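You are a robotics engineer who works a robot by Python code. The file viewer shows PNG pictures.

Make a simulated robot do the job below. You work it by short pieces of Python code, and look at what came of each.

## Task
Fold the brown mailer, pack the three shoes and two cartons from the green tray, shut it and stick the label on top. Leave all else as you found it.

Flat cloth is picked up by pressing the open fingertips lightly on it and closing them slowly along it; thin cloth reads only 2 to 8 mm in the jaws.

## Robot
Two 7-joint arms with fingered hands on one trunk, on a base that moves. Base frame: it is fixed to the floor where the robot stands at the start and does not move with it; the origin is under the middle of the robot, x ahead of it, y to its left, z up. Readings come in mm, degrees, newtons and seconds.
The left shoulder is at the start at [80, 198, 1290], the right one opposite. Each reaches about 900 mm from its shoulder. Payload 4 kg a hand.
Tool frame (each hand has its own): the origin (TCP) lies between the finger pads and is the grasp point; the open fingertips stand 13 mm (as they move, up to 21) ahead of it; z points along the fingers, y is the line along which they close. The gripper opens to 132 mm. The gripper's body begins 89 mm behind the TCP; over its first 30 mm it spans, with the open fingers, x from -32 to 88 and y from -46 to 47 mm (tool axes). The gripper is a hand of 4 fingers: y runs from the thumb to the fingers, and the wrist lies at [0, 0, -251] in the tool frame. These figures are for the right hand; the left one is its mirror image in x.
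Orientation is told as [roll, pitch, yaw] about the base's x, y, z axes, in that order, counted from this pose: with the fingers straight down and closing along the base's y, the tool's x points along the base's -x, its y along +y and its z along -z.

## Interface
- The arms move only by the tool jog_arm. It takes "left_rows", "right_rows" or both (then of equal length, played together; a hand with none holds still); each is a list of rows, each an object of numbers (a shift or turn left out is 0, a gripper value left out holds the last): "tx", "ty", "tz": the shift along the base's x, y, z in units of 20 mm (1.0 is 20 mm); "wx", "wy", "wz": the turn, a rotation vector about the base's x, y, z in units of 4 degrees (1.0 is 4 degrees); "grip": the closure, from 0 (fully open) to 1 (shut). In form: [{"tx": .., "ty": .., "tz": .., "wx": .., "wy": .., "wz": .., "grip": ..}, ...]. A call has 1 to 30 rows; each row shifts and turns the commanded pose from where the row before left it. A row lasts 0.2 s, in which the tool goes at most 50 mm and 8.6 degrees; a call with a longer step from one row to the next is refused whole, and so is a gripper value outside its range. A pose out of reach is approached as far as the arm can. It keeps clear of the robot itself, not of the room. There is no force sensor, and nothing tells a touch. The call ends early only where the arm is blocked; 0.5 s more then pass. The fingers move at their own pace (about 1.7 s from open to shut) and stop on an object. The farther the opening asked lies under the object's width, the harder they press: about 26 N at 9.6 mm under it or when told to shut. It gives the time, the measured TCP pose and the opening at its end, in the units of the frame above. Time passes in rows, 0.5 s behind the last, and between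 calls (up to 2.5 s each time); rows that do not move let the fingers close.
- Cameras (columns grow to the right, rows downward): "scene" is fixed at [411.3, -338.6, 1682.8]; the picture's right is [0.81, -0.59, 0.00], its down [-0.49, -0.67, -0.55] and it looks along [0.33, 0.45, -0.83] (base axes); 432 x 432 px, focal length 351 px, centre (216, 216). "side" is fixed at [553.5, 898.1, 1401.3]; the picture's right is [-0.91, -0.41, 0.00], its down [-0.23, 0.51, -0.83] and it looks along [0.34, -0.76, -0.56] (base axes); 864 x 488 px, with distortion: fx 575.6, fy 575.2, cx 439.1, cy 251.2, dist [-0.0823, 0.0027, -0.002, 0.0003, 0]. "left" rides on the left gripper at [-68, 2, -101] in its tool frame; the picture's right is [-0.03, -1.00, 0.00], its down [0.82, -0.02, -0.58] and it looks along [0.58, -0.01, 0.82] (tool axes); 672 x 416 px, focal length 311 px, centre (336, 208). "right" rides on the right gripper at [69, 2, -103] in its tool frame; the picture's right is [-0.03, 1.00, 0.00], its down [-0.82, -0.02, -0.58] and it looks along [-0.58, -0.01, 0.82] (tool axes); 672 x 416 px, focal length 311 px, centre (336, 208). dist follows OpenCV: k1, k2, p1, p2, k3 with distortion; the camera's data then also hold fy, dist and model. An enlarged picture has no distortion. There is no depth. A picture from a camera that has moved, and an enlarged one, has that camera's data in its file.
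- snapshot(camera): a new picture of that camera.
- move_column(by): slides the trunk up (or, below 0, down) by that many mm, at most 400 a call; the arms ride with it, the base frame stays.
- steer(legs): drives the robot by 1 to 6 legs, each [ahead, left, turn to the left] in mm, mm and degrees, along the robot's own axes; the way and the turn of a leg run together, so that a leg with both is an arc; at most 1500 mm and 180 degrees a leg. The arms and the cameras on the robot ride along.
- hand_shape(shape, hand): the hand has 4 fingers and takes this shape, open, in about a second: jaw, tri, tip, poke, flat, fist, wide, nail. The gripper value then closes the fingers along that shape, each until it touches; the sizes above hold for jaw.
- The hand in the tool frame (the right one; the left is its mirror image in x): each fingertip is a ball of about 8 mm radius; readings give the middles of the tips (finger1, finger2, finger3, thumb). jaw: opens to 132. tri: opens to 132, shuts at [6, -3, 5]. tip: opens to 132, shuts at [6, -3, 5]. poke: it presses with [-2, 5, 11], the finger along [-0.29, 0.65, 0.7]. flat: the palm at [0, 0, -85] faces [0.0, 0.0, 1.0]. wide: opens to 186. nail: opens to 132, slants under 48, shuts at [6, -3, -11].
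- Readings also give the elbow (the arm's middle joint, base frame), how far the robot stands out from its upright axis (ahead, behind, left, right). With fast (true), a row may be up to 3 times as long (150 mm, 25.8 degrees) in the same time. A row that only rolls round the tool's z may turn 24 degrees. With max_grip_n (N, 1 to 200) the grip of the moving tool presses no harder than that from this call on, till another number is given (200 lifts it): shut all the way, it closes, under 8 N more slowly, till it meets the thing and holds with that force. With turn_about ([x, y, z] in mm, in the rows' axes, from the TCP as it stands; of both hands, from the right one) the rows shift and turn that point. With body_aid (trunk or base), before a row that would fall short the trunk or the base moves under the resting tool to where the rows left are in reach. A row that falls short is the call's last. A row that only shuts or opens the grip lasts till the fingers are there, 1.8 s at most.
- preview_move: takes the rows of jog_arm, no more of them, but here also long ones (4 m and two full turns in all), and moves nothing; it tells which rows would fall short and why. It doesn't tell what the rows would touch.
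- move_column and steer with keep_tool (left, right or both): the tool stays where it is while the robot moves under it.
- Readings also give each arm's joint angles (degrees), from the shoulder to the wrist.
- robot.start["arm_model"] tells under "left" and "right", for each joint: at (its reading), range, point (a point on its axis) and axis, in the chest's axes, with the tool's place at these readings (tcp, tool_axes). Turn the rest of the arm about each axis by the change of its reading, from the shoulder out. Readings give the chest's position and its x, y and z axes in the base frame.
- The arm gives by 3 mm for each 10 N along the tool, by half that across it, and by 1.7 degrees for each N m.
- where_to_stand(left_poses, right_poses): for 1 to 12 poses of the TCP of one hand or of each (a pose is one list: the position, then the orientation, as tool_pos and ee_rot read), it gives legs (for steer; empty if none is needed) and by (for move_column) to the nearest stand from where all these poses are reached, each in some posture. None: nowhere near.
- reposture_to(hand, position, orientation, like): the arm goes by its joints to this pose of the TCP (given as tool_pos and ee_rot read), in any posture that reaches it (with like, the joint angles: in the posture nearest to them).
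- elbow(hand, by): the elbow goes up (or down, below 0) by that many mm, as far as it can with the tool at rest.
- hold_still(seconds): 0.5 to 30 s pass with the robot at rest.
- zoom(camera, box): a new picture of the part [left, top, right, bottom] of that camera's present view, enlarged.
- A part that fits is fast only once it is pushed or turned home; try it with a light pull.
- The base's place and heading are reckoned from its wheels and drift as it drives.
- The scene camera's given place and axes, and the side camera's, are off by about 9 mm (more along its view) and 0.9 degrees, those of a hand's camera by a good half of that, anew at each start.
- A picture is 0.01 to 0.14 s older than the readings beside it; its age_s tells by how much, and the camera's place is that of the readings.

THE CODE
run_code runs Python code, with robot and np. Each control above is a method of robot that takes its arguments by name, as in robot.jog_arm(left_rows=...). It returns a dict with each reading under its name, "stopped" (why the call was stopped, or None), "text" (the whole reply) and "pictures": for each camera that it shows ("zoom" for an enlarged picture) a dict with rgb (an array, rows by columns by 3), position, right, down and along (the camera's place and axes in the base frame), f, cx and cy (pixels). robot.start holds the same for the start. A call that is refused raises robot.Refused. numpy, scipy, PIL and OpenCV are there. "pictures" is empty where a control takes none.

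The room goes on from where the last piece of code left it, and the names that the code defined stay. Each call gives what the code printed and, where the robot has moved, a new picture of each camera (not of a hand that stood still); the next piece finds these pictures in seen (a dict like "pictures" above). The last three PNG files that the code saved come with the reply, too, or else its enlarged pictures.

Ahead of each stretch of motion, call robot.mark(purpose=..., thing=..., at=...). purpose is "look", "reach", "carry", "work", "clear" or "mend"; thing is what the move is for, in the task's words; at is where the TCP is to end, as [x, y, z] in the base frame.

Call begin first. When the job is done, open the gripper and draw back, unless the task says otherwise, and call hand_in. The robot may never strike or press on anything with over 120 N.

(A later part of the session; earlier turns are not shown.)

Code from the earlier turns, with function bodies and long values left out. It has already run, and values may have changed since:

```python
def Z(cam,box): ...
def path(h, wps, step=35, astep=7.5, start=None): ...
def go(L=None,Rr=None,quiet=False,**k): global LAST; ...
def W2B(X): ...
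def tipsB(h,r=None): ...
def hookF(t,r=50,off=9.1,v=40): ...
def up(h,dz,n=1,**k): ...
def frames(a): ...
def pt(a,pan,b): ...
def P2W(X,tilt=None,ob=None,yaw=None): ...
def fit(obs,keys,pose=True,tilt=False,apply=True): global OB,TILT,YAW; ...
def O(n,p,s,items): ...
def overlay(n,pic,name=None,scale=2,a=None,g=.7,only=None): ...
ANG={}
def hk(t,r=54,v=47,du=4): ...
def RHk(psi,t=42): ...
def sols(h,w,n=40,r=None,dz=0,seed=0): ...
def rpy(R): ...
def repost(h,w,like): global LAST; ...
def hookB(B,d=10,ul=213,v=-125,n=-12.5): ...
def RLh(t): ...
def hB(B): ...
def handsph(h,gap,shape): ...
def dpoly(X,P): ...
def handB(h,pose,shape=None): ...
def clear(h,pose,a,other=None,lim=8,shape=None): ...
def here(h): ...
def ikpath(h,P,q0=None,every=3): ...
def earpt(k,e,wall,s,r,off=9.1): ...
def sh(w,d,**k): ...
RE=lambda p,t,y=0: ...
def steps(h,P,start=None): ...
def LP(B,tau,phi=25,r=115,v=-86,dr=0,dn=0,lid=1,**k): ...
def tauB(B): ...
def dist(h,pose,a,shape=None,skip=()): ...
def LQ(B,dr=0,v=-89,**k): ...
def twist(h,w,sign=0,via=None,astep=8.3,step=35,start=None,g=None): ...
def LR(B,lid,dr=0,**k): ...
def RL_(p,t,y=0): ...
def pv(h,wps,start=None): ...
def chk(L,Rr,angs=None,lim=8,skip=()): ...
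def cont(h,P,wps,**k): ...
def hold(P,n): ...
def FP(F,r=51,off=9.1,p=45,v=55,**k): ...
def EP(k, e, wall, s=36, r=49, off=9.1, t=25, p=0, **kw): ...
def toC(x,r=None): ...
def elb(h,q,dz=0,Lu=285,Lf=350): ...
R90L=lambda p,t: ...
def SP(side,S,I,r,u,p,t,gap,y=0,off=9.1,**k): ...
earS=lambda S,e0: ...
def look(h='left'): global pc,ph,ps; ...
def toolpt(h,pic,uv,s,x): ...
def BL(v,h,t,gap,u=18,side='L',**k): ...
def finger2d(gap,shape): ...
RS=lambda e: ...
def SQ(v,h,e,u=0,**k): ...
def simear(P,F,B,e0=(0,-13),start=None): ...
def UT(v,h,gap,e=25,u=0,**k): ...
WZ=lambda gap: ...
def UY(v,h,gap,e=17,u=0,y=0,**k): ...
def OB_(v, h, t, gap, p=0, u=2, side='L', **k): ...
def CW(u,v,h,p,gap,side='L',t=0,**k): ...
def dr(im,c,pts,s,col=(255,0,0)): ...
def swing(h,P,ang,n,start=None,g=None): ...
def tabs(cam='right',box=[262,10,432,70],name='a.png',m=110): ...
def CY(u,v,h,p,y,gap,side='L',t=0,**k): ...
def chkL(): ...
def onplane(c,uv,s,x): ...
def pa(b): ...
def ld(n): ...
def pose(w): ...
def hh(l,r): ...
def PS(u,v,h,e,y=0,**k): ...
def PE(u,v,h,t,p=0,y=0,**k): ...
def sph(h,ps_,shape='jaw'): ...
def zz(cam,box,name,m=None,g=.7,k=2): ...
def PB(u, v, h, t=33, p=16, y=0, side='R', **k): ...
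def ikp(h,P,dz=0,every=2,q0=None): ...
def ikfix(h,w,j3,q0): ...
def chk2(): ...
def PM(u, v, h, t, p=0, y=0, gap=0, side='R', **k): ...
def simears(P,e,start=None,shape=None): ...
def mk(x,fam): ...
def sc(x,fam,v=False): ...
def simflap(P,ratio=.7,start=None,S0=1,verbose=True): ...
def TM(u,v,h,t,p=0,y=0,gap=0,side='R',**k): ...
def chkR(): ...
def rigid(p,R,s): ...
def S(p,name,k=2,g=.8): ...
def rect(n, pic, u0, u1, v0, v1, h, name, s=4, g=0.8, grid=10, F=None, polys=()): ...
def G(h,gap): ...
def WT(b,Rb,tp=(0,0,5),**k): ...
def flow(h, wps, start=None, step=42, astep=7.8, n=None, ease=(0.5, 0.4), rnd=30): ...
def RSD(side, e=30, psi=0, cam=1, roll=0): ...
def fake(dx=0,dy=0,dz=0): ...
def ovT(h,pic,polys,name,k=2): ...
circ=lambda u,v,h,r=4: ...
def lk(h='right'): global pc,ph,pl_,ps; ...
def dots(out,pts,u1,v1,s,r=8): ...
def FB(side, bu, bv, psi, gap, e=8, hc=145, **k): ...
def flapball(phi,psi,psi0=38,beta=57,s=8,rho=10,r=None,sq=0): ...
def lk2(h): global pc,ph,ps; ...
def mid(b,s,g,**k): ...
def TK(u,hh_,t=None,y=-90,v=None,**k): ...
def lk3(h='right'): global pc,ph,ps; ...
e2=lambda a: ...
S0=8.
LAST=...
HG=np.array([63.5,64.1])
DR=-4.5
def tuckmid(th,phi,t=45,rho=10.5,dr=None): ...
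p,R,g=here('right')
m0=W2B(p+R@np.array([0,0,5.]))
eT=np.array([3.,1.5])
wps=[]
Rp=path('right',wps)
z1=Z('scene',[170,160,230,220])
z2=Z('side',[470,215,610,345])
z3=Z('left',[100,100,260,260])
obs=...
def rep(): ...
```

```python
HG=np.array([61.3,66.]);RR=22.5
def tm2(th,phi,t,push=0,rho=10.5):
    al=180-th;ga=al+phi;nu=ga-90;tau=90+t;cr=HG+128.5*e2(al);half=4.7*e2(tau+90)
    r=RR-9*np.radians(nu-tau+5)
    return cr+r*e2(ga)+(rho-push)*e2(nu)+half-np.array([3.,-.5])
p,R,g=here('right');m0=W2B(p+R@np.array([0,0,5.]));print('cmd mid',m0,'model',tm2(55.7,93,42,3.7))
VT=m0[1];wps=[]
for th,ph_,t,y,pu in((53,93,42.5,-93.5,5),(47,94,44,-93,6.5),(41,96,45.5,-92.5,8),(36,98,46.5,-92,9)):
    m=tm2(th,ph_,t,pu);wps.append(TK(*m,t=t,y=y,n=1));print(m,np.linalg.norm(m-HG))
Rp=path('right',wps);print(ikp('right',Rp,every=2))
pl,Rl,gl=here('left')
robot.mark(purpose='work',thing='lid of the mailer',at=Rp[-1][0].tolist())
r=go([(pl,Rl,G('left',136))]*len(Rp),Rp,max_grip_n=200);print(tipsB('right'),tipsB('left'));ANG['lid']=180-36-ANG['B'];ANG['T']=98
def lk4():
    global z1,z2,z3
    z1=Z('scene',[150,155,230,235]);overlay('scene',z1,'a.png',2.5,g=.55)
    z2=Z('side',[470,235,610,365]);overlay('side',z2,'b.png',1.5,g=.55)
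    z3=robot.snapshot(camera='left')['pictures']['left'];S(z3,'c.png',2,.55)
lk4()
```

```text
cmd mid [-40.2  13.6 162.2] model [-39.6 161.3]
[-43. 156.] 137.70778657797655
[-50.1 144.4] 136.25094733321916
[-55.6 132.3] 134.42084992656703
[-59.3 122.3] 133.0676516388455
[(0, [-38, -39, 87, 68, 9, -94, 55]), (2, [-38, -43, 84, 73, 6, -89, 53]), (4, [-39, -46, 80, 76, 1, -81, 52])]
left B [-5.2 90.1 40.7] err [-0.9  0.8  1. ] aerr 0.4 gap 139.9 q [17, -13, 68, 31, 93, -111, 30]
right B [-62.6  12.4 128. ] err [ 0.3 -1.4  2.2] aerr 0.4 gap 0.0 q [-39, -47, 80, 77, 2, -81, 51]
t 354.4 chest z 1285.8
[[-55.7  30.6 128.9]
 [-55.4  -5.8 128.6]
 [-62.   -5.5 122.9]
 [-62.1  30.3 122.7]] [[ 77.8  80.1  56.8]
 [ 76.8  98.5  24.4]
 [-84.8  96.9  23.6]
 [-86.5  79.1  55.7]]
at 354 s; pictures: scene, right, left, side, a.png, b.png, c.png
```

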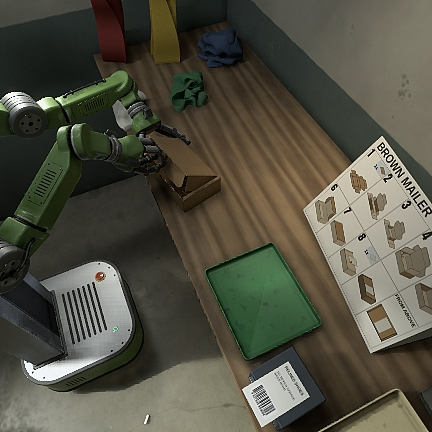

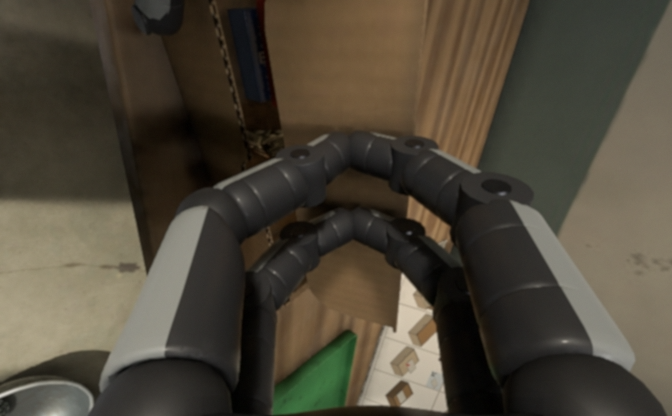

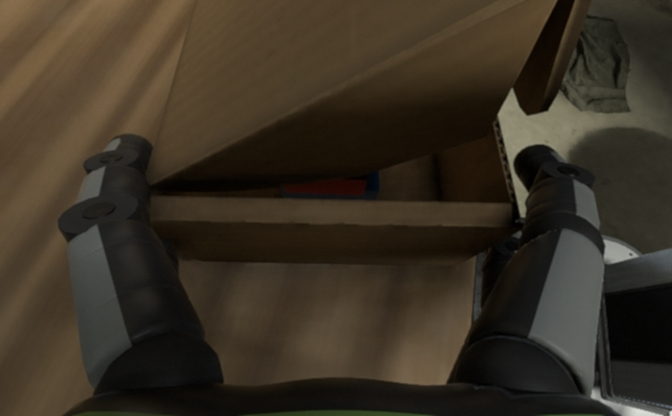

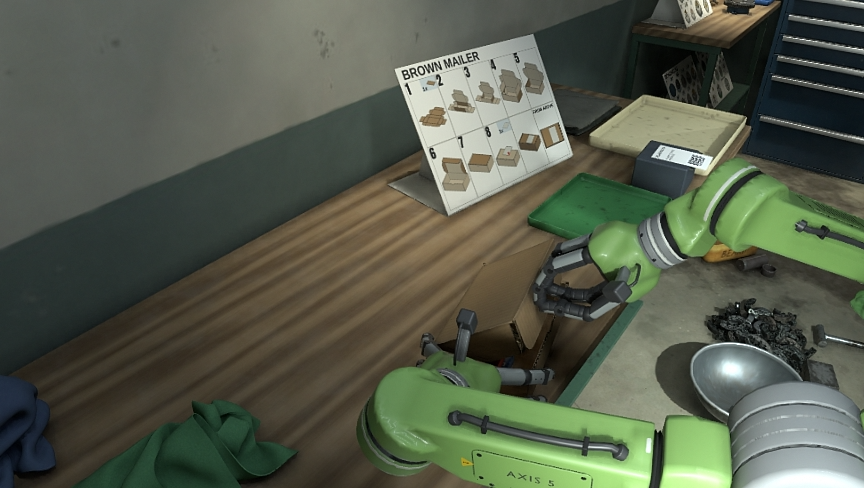

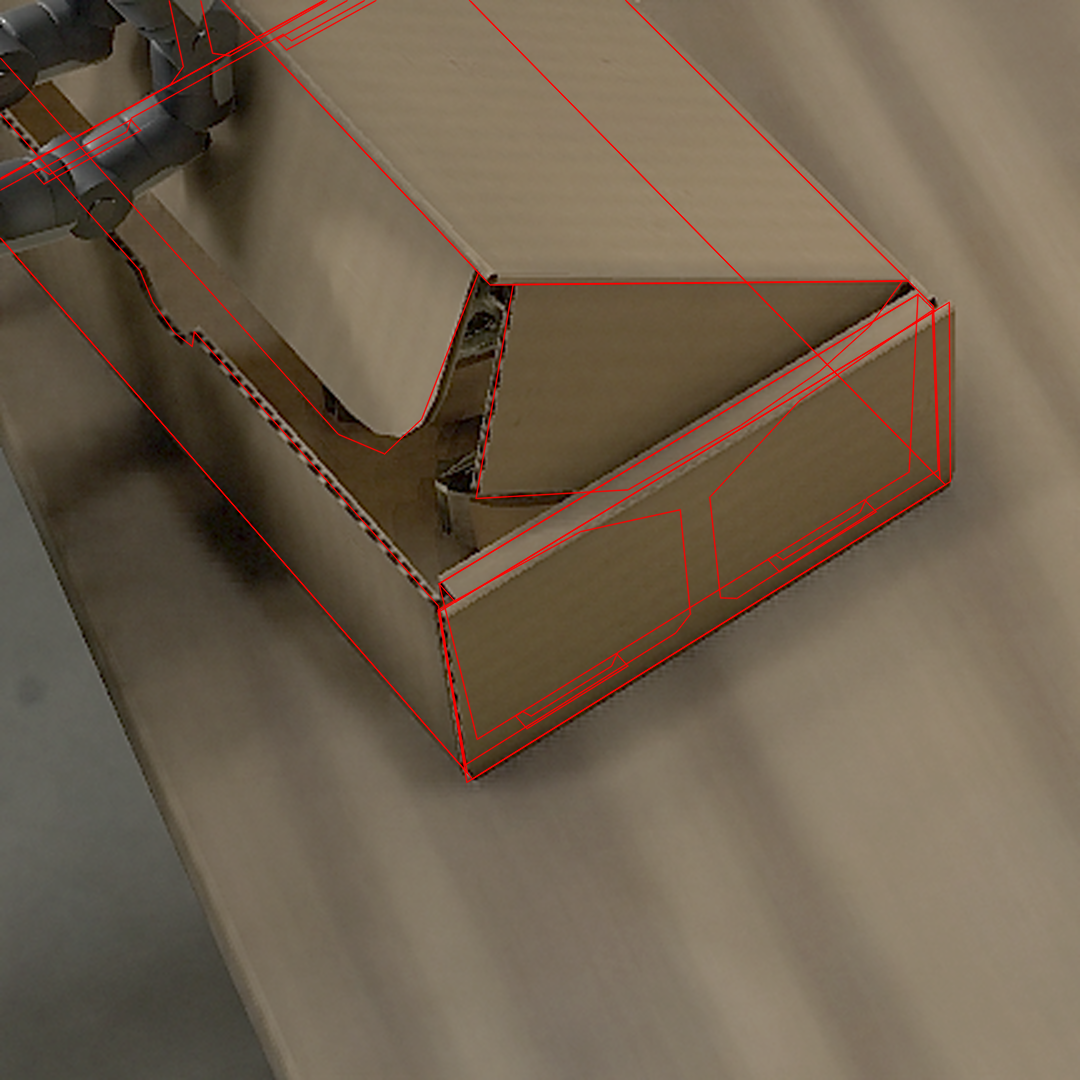

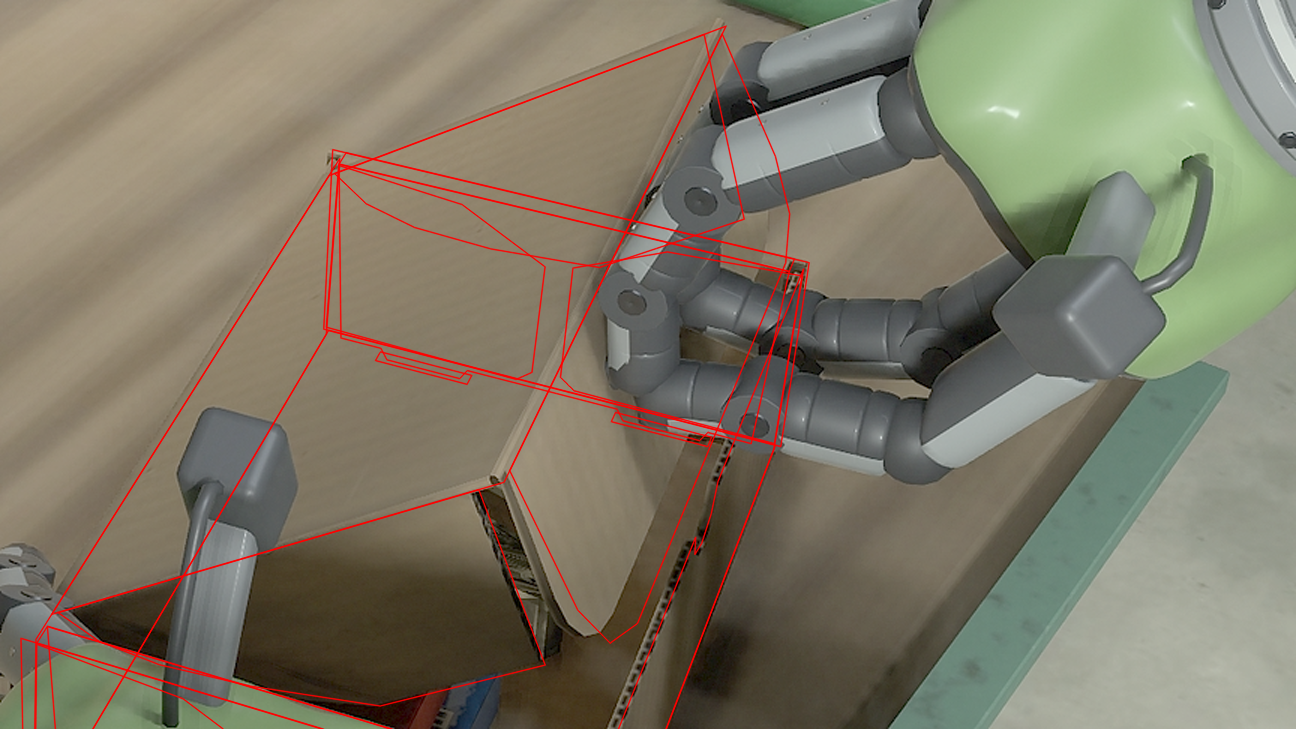

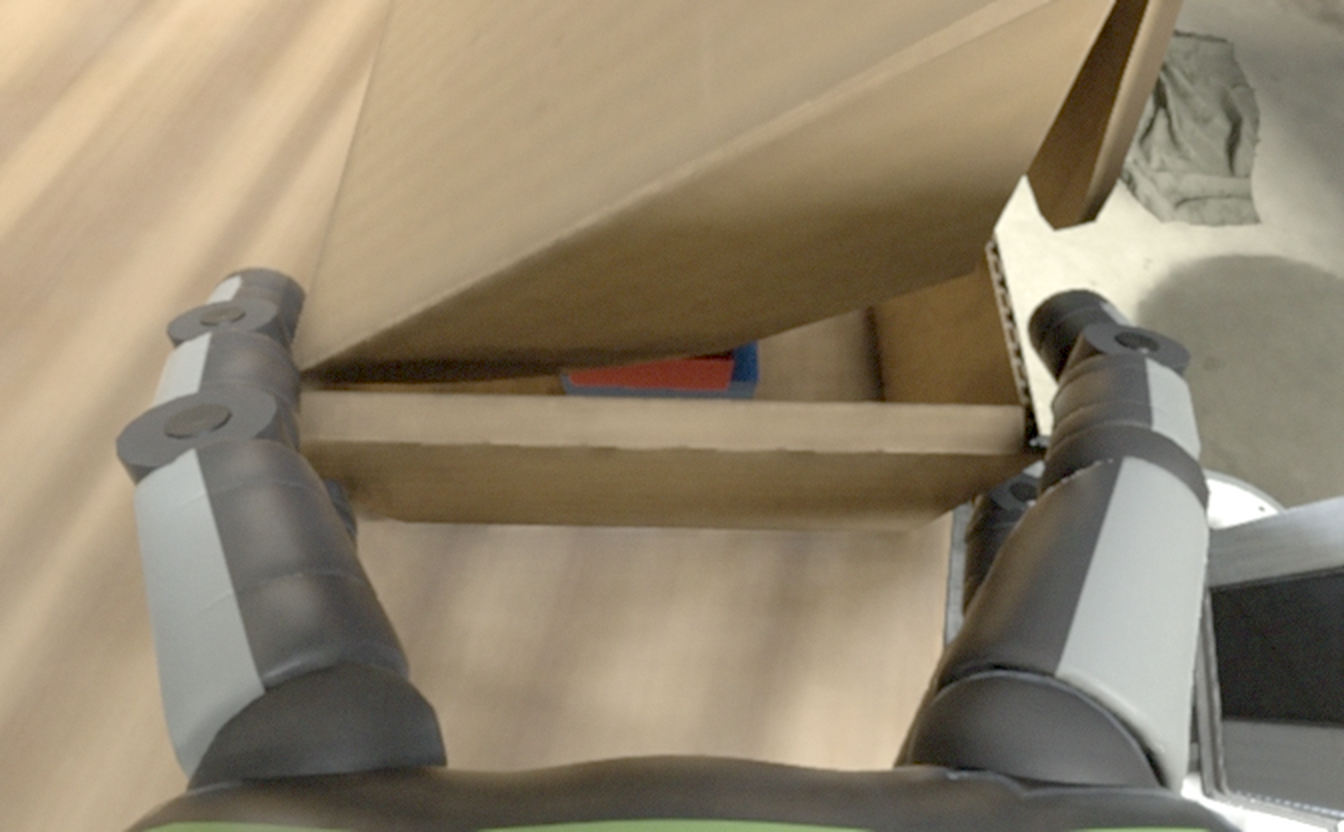

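```python
obs=O('scene',z1,2.5,[('lid',(257.5,-96,1.1),(492,278)),('T',(315,-72,0),(343,408)),('dR',(231.7,-150.2,1.1),(474,497)),('SR',(-67.5,-171,1.1),(443,612)),('SR',(67.5,-171,1.1),(953,305)),('SR',(-67.5,-107,0),(470,779)),('SR',(67.5,-107,0),(952,484)),('lid',(129,-96,1.1),(908,281)),('F',(-129,-11,1.1),(196,333))])
obs+=O('side',z2,1.5,[('lid',(257.5,96,1.1),(494,480)),('T',(315,72,0),(610,618)),('dL',(231.7,150.2,1.1),(543,661)),('lid',(257.5,-96,1.1),(720,22)),('F',(-129,11,1.1),(690,545))])
fit(obs,['lid','dL','dR','T','B','F']);rep();print(pt(ANG,'F',(-129,0,2.4)));overlay('scene',z1,'a.png',2.5,g=.55);overlay('side',z2,'b.png',1.5,g=.55)
ph=robot.snapshot(camera='right')['pictures']['right'];overlay('right',ph,'c.png',2,g=.55)
```

```text
T [106.3   8.9] yaw-T 12.9 tilt [ 0. -0. -0.] {'lid': 50.8, 'dL': 101.5, 'dR': 86.4, 'T': 103.4, 'B': 92.3, 'F': 88.8}
res [0.7 3.4 0.5 1.4 1.  0.5 0.7 0.5 1.3 1.  0.9 0.9 0.7 1.7]
hinge [63.5  0.  64.1] crease [-39.3   0.  141.2] tip [-62.2   0.   88.5] theta 36.9 phi 103.4 tip radius 128.0
balls r,n [(18.5, 11.7), (18.6, 11.0), (26.3, 14.8), (26.7, 15.0)] d 138.29567284753338
[-66.    0.   64.1]
at 354 s; pictures: a.png, b.png, c.png
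```

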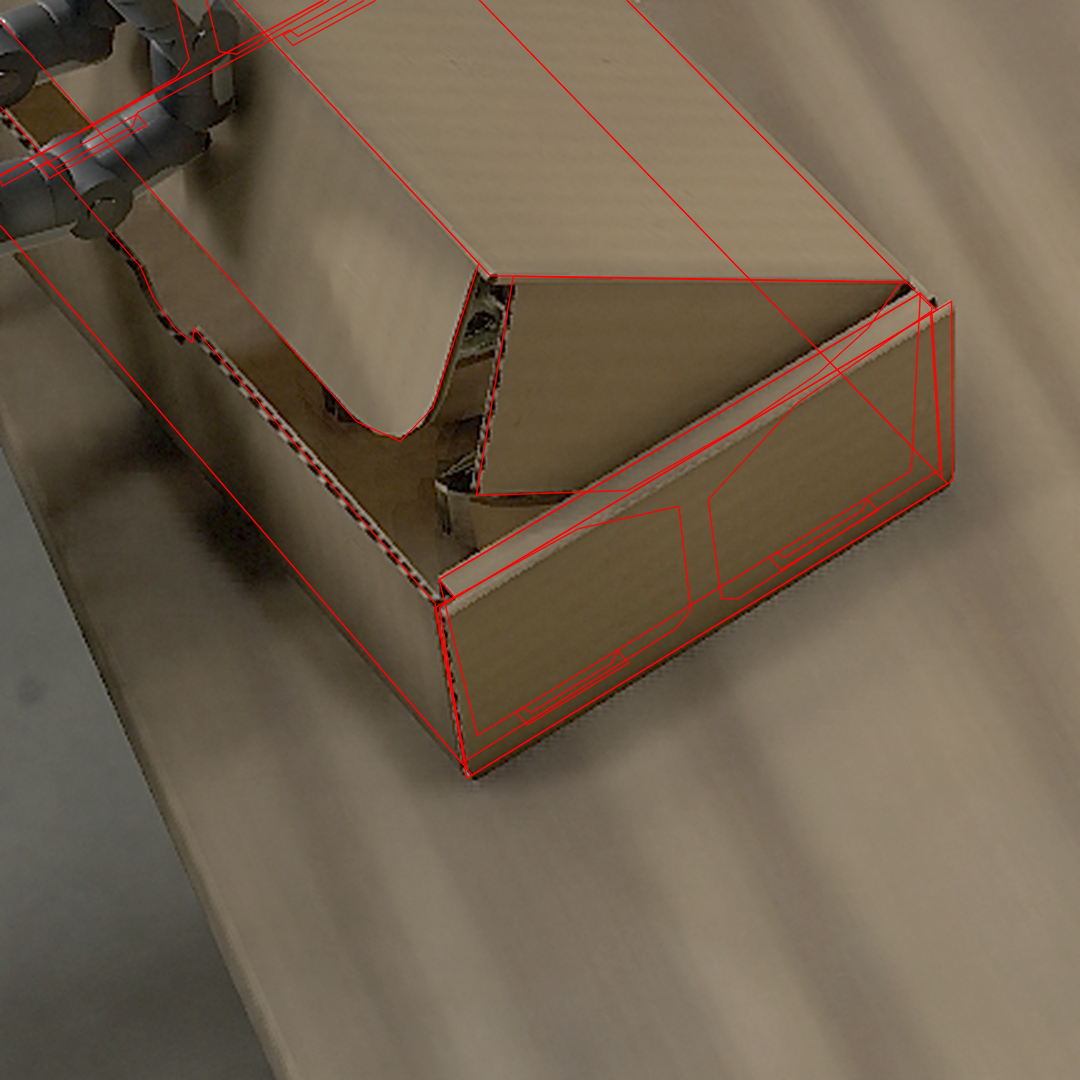

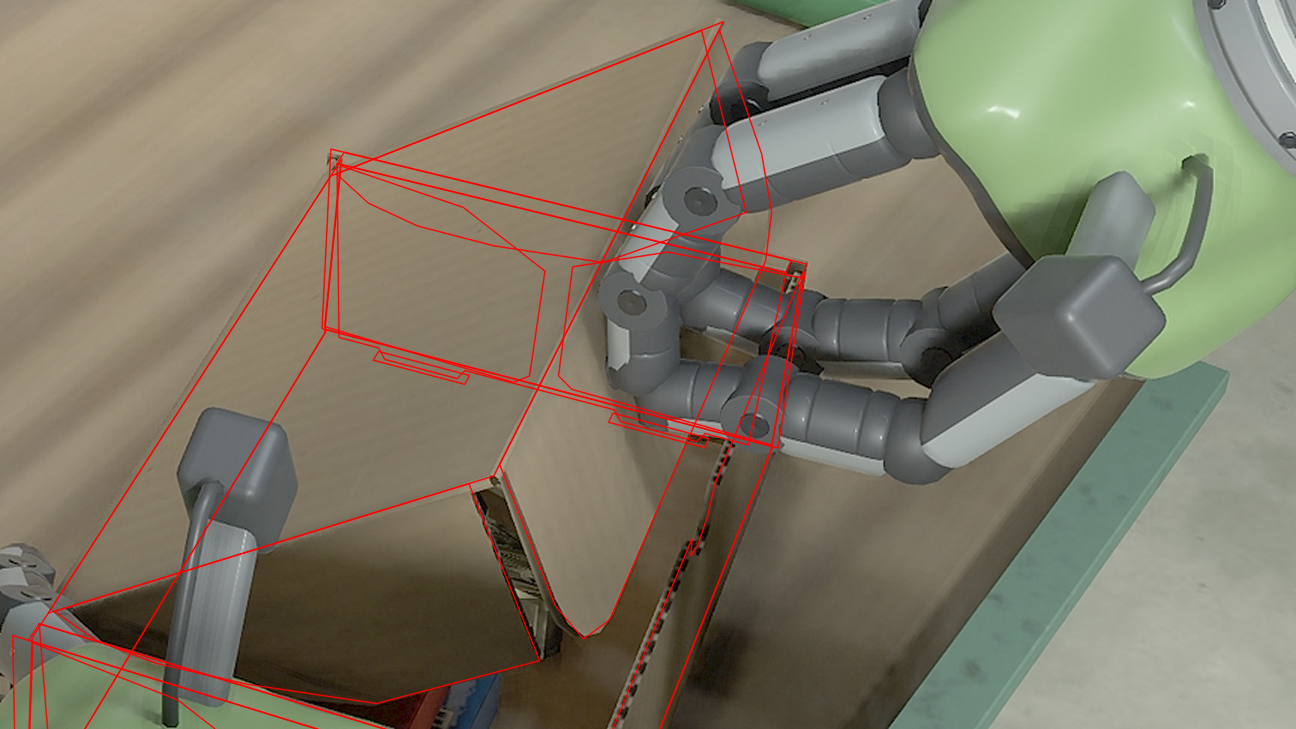

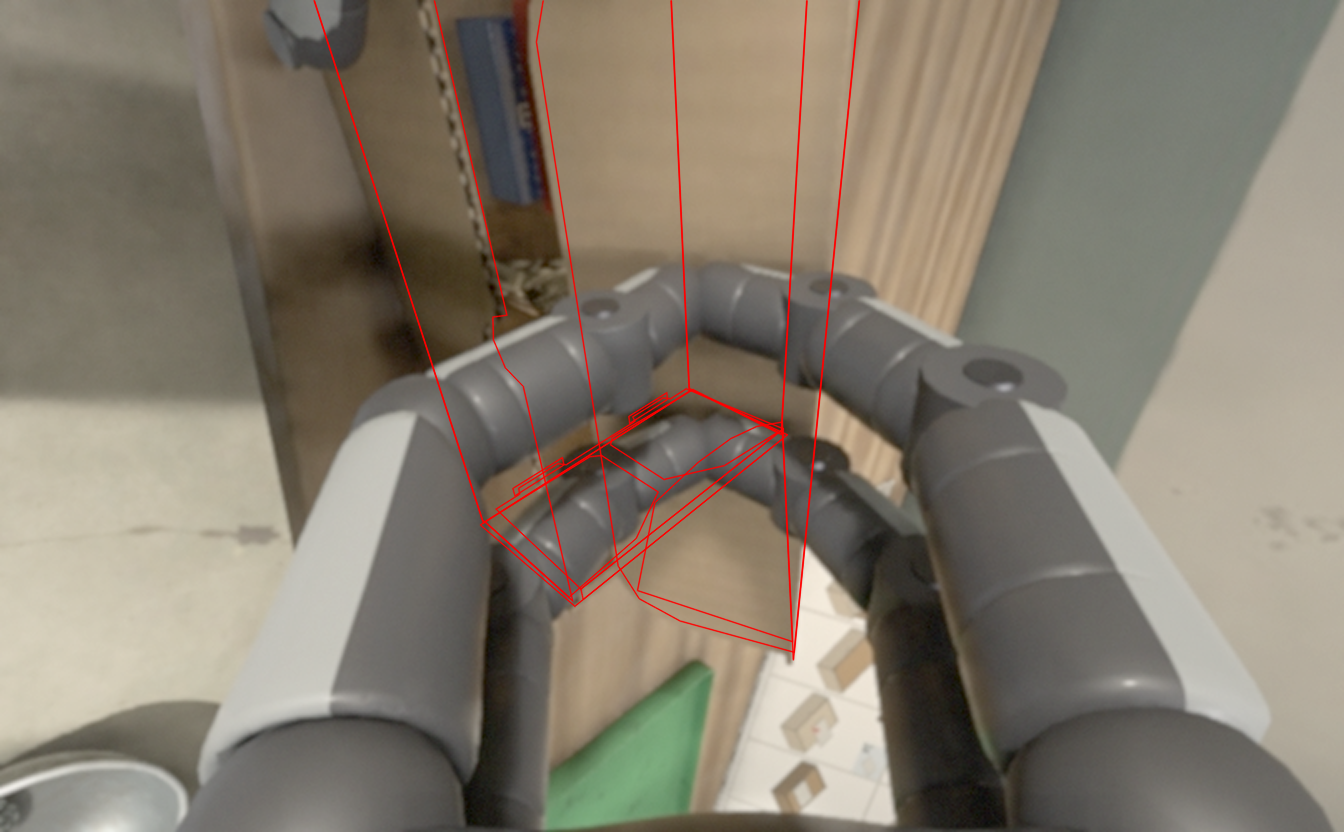

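```python
wps=[]
for th,ph_,t,y,pu in((32,100.5,47.5,-92,9.3),(27.5,102,48,-92,9.6)):
    m=tm2(th,ph_,t,pu);wps.append(TK(*m,t=t,y=y,n=1));print(m,np.linalg.norm(m-HG))
Rp=path('right',wps);print(ikp('right',Rp,every=2))
robot.mark(purpose='work',thing='tuck flap',at=Rp[-1][0].tolist())
r=go(None,Rp);print(tipsB('right'),tipsB('left'));ANG['lid']=180-28.4-ANG['B'];ANG['T']=107.5;lk4();rep()
```

```text
[-61.7 114.4] 132.2070899363824
[-64.4 105.7] 131.7952600987248
[(0, [-39, -46, 80, 76, 1, -81, 52]), (2, [-40, -47, 77, 77, -3, -77, 53])]
left B [-5.2 88.9 40.4] err [1.1 0.1 0.7] aerr 0.4 gap 140.7 q [17, -13, 68, 31, 93, -111, 30]
right B [-68.   12.1 111.2] err [ 0.1 -1.7  2.2] aerr 0.3 gap 0.0 q [-40, -48, 77, 78, -2, -76, 52]
t 355.3 chest z 1285.8
[[-61.1  30.4 112.3]
 [-60.8  -6.1 111.9]
 [-67.2  -5.7 106.1]
 [-67.3  30.  105.9]] [[ 75.7  78.3  54.8]
 [ 76.7  98.   24.2]
 [-84.9  95.   23.2]
 [-86.4  77.2  55.3]]
hinge [63.5  0.  64.1] crease [-49.5   0.  125.2] tip [-60.4   0.   68.7] theta 28.4 phi 107.5 tip radius 124.0
balls r,n [(14.9, 8.9), (15.1, 8.6), (22.0, 13.8), (22.3, 13.8)] d 135.3129101125422
at 355 s; pictures: scene, right, side, a.png, b.png, c.png
```

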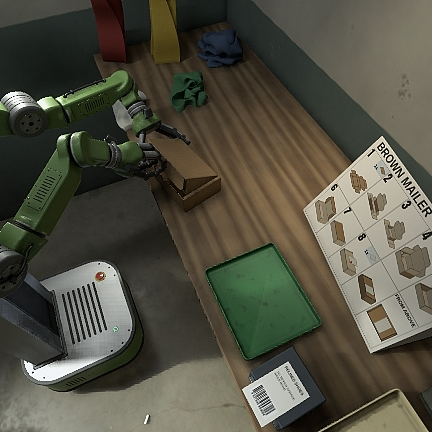

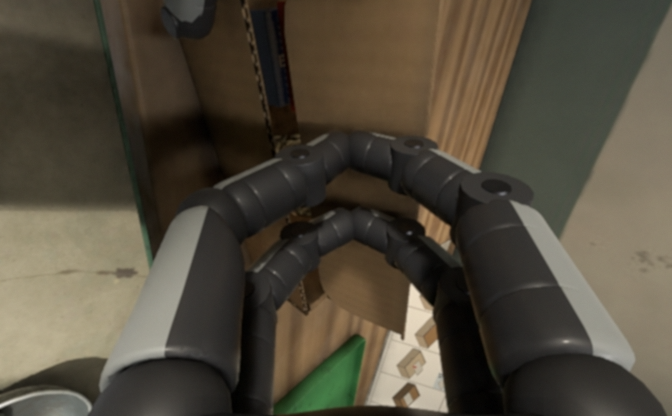

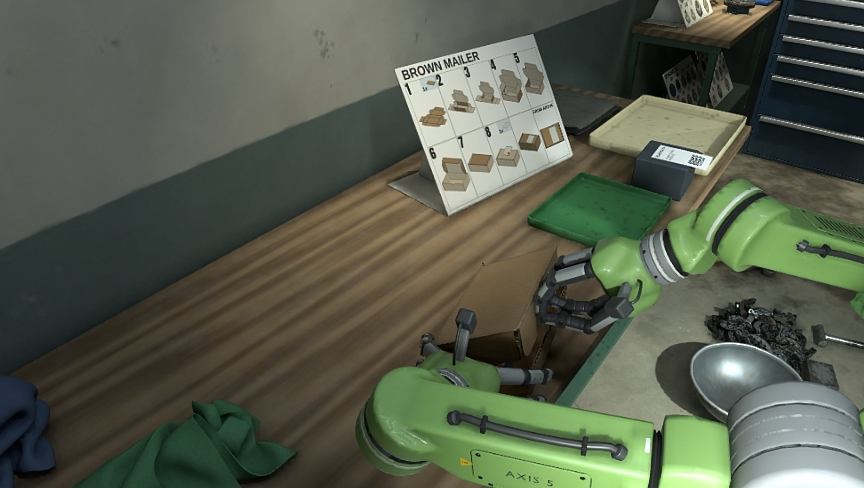

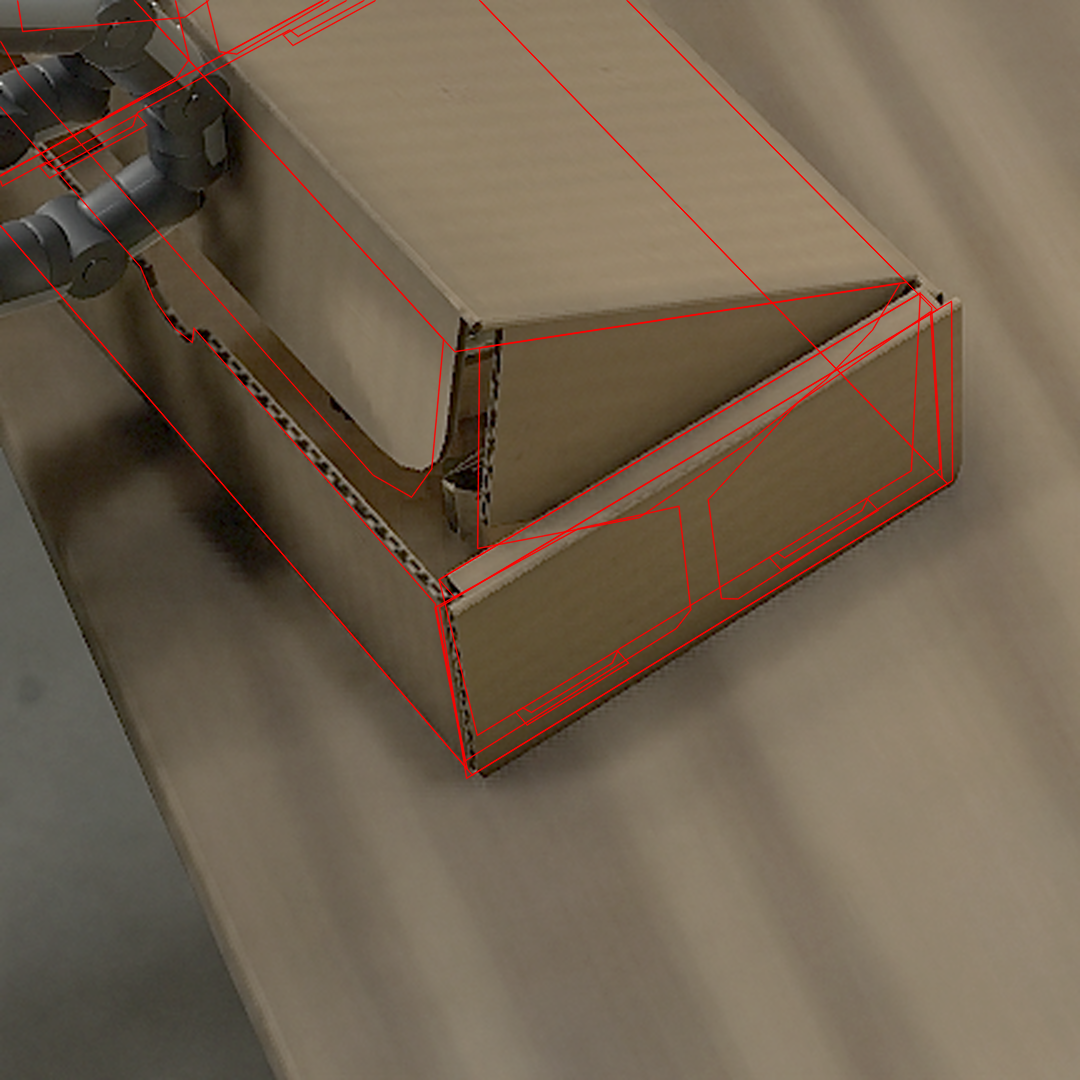

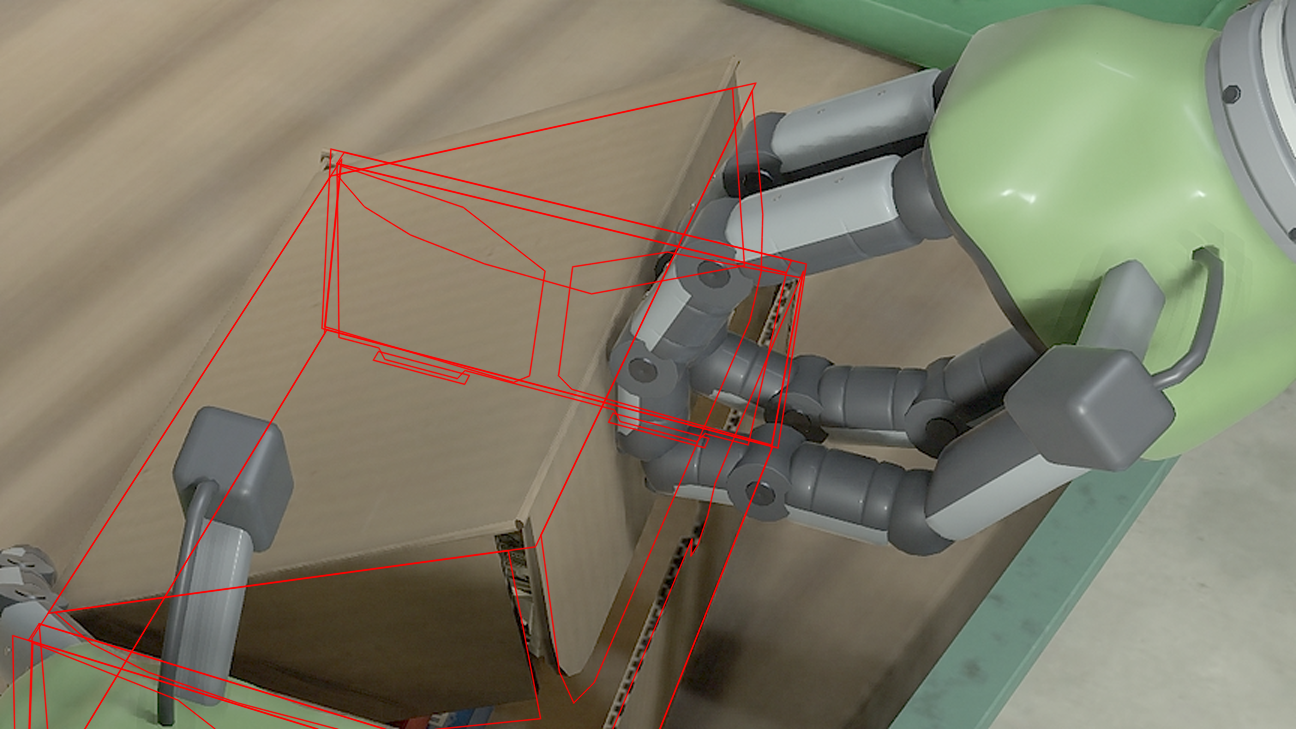

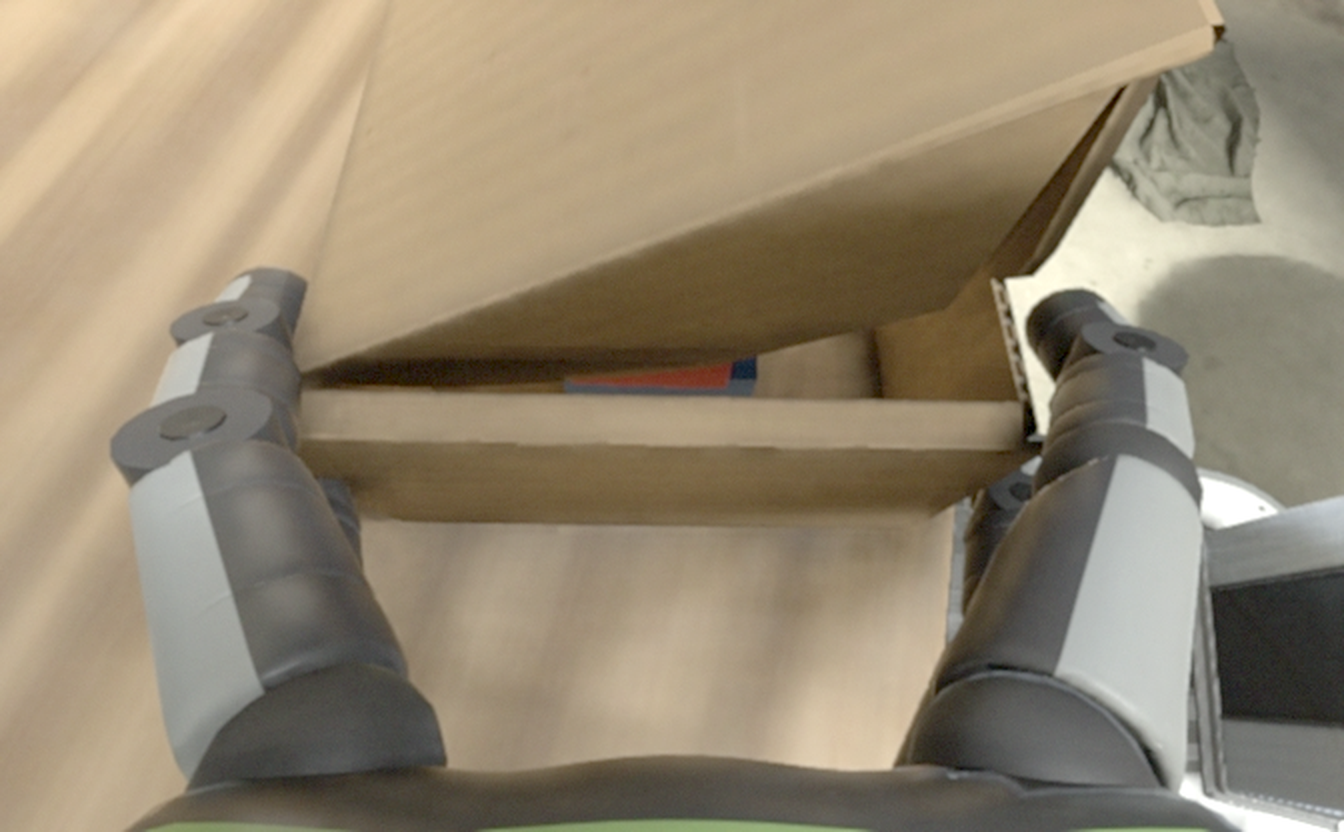

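```python
obs=O('scene',z1,2.5,[('lid',(257.5,-96,1.1),(474,326)),('T',(315,-72,0),(372,438)),('dR',(231.7,-150.2,1.1),(485,522)),('SR',(-67.5,-171,1.1),(451,609)),('SR',(67.5,-171,1.1),(961,300)),('SR',(-67.5,-107,0),(481,777)),('SR',(67.5,-107,0),(960,479)),('lid',(129,-96,1.1),(914,278)),('F',(-129,-11,1.1),(202,332))])
obs+=O('side',z2,1.5,[('lid',(257.5,96,1.1),(519,523)),('T',(315,72,0),(588,662)),('dL',(231.7,150.2,1.1),(538,692)),('lid',(257.5,-96,1.1),(736,60)),('F',(-129,11,1.1),(685,545))])
fit(obs,['lid','dL','dR','T','B','F']);rep();print(pt(ANG,'F',(-129,0,2.4)));overlay('scene',z1,'a.png',2.5,g=.55);overlay('side',z2,'b.png',1.5,g=.55)
z4=Z('scene',[178,172,224,206]);S(z4,'c.png',2.5,.5)
```

```text
T [108.    9.1] yaw-T 13.2 tilt [-0. -0. -0.] {'lid': 56.7, 'dL': 103.1, 'dR': 87.7, 'T': 108.2, 'B': 92.2, 'F': 88.4}
res [0.6 3.7 0.8 1.3 1.1 0.6 0.5 0.3 1.4 0.6 0.7 0.3 0.5 2.3]
hinge [63.6  0.  64.1] crease [-46.4   0.  130.4] tip [-59.3   0.   74.4] theta 31.1 phi 108.2 tip radius 123.3
balls r,n [(21.3, 11.8), (21.6, 11.6), (28.7, 16.5), (29.0, 16.4)] d 136.9680663951395
[-66.5   0.   64.1]
at 355 s; pictures: a.png, b.png, c.png
```

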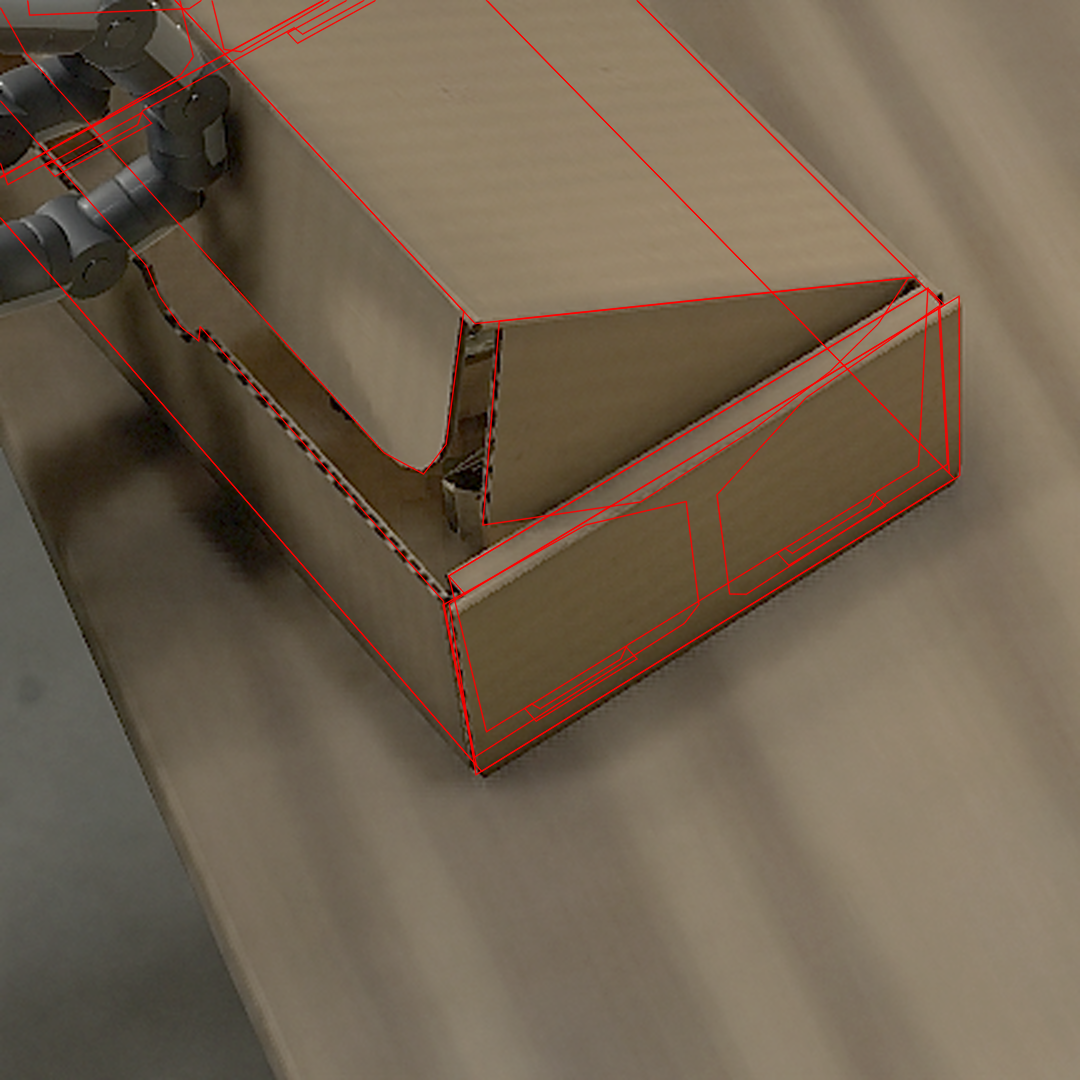

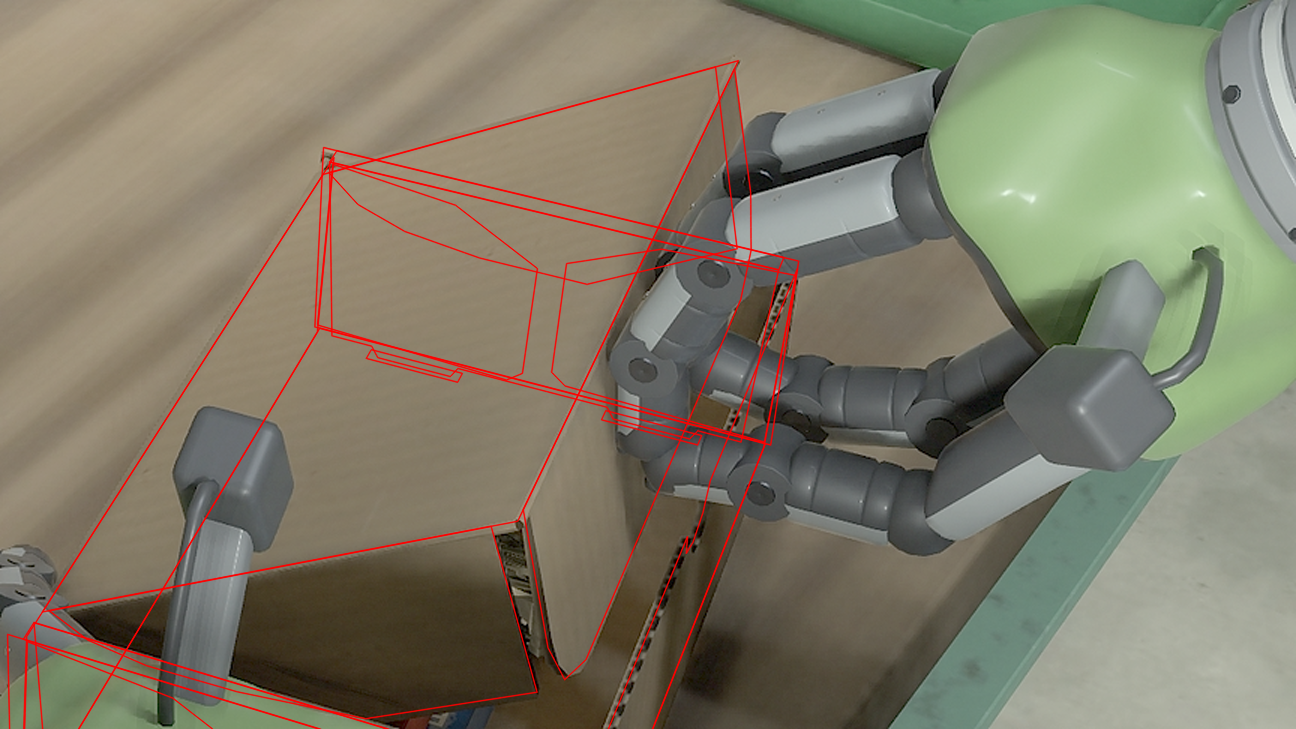

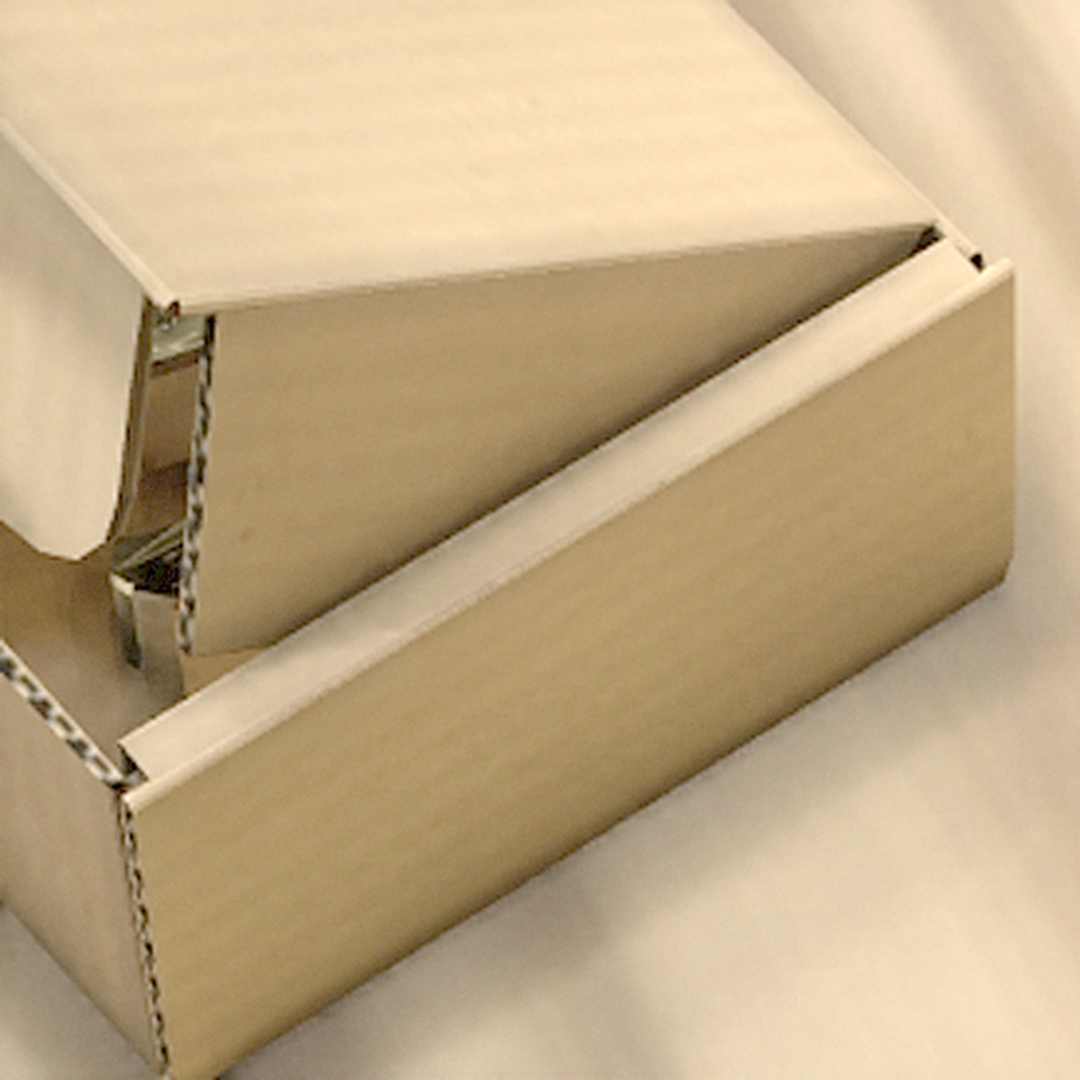

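```python
p,R,g=here('right');m0=W2B(p+R@np.array([0,0,5.]));VT=m0[1];HG=np.array([60.,66.]);d0=np.linalg.norm(m0[[0,2]]-HG);a0=np.degrees(np.arctan2(m0[2]-HG[1],m0[0]-HG[0]));print(m0,d0,a0)
wps=[]
for da,dd,t in((3.5,-.4,49),(7,-.8,50)):
    m=HG+(d0+dd)*e2(a0+da);wps.append(TK(*m,t=t,y=-92,n=1));print(m)
Rp=path('right',wps);print(ikp('right',Rp,every=2));print(hh(here('left'),Rp[-1]))
robot.mark(purpose='work',thing='tuck flap',at=Rp[-1][0].tolist())
r=go(None,Rp);print(tipsB('right'),tipsB('left'));ANG['lid']=180-25-ANG['B'];ANG['T']=108;lk4();rep()
```

```text
[-66.   14.1 105.7] 132.12584539360856 162.52828447376274
[-67.8  97.8]
[-69.1  89.9]
[(0, [-40, -47, 77, 77, -3, -77, 53]), (2, [-41, -48, 74, 78, -7, -71, 54])]
(np.float64(37.2), 'ball-c', 'dist-c')
left B [-6.  89.3 41.7] err [1.6 0.3 2. ] aerr 0.5 gap 142.0 q [17, -13, 68, 31, 93, -111, 30]
right B [-72.1  12.9  92. ] err [ 0.8 -1.4 -1.1] aerr 0.4 gap 0.0 q [-40, -48, 74, 78, -6, -71, 53]
t 356.2 chest z 1285.2
[[-65.3  31.2  93.2]
 [-64.9  -5.2  93. ]
 [-71.2  -5.   87. ]
 [-71.3  30.8  86.6]] [[ 73.6  78.   55.5]
 [ 72.7  97.5  25.8]
 [-85.7  96.   24.6]
 [-87.3  78.2  56.7]]
hinge [63.6  0.  64.1] crease [-52.8   0.  118.4] tip [-59.9   0.   61.3] theta 25.0 phi 108.0 tip radius 123.5
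balls r,n [(26.5, 9.3), (26.6, 8.9), (33.3, 14.4), (33.7, 14.5)] d 134.32384875998076
at 356 s; pictures: scene, right, side, a.png, b.png, c.png
```

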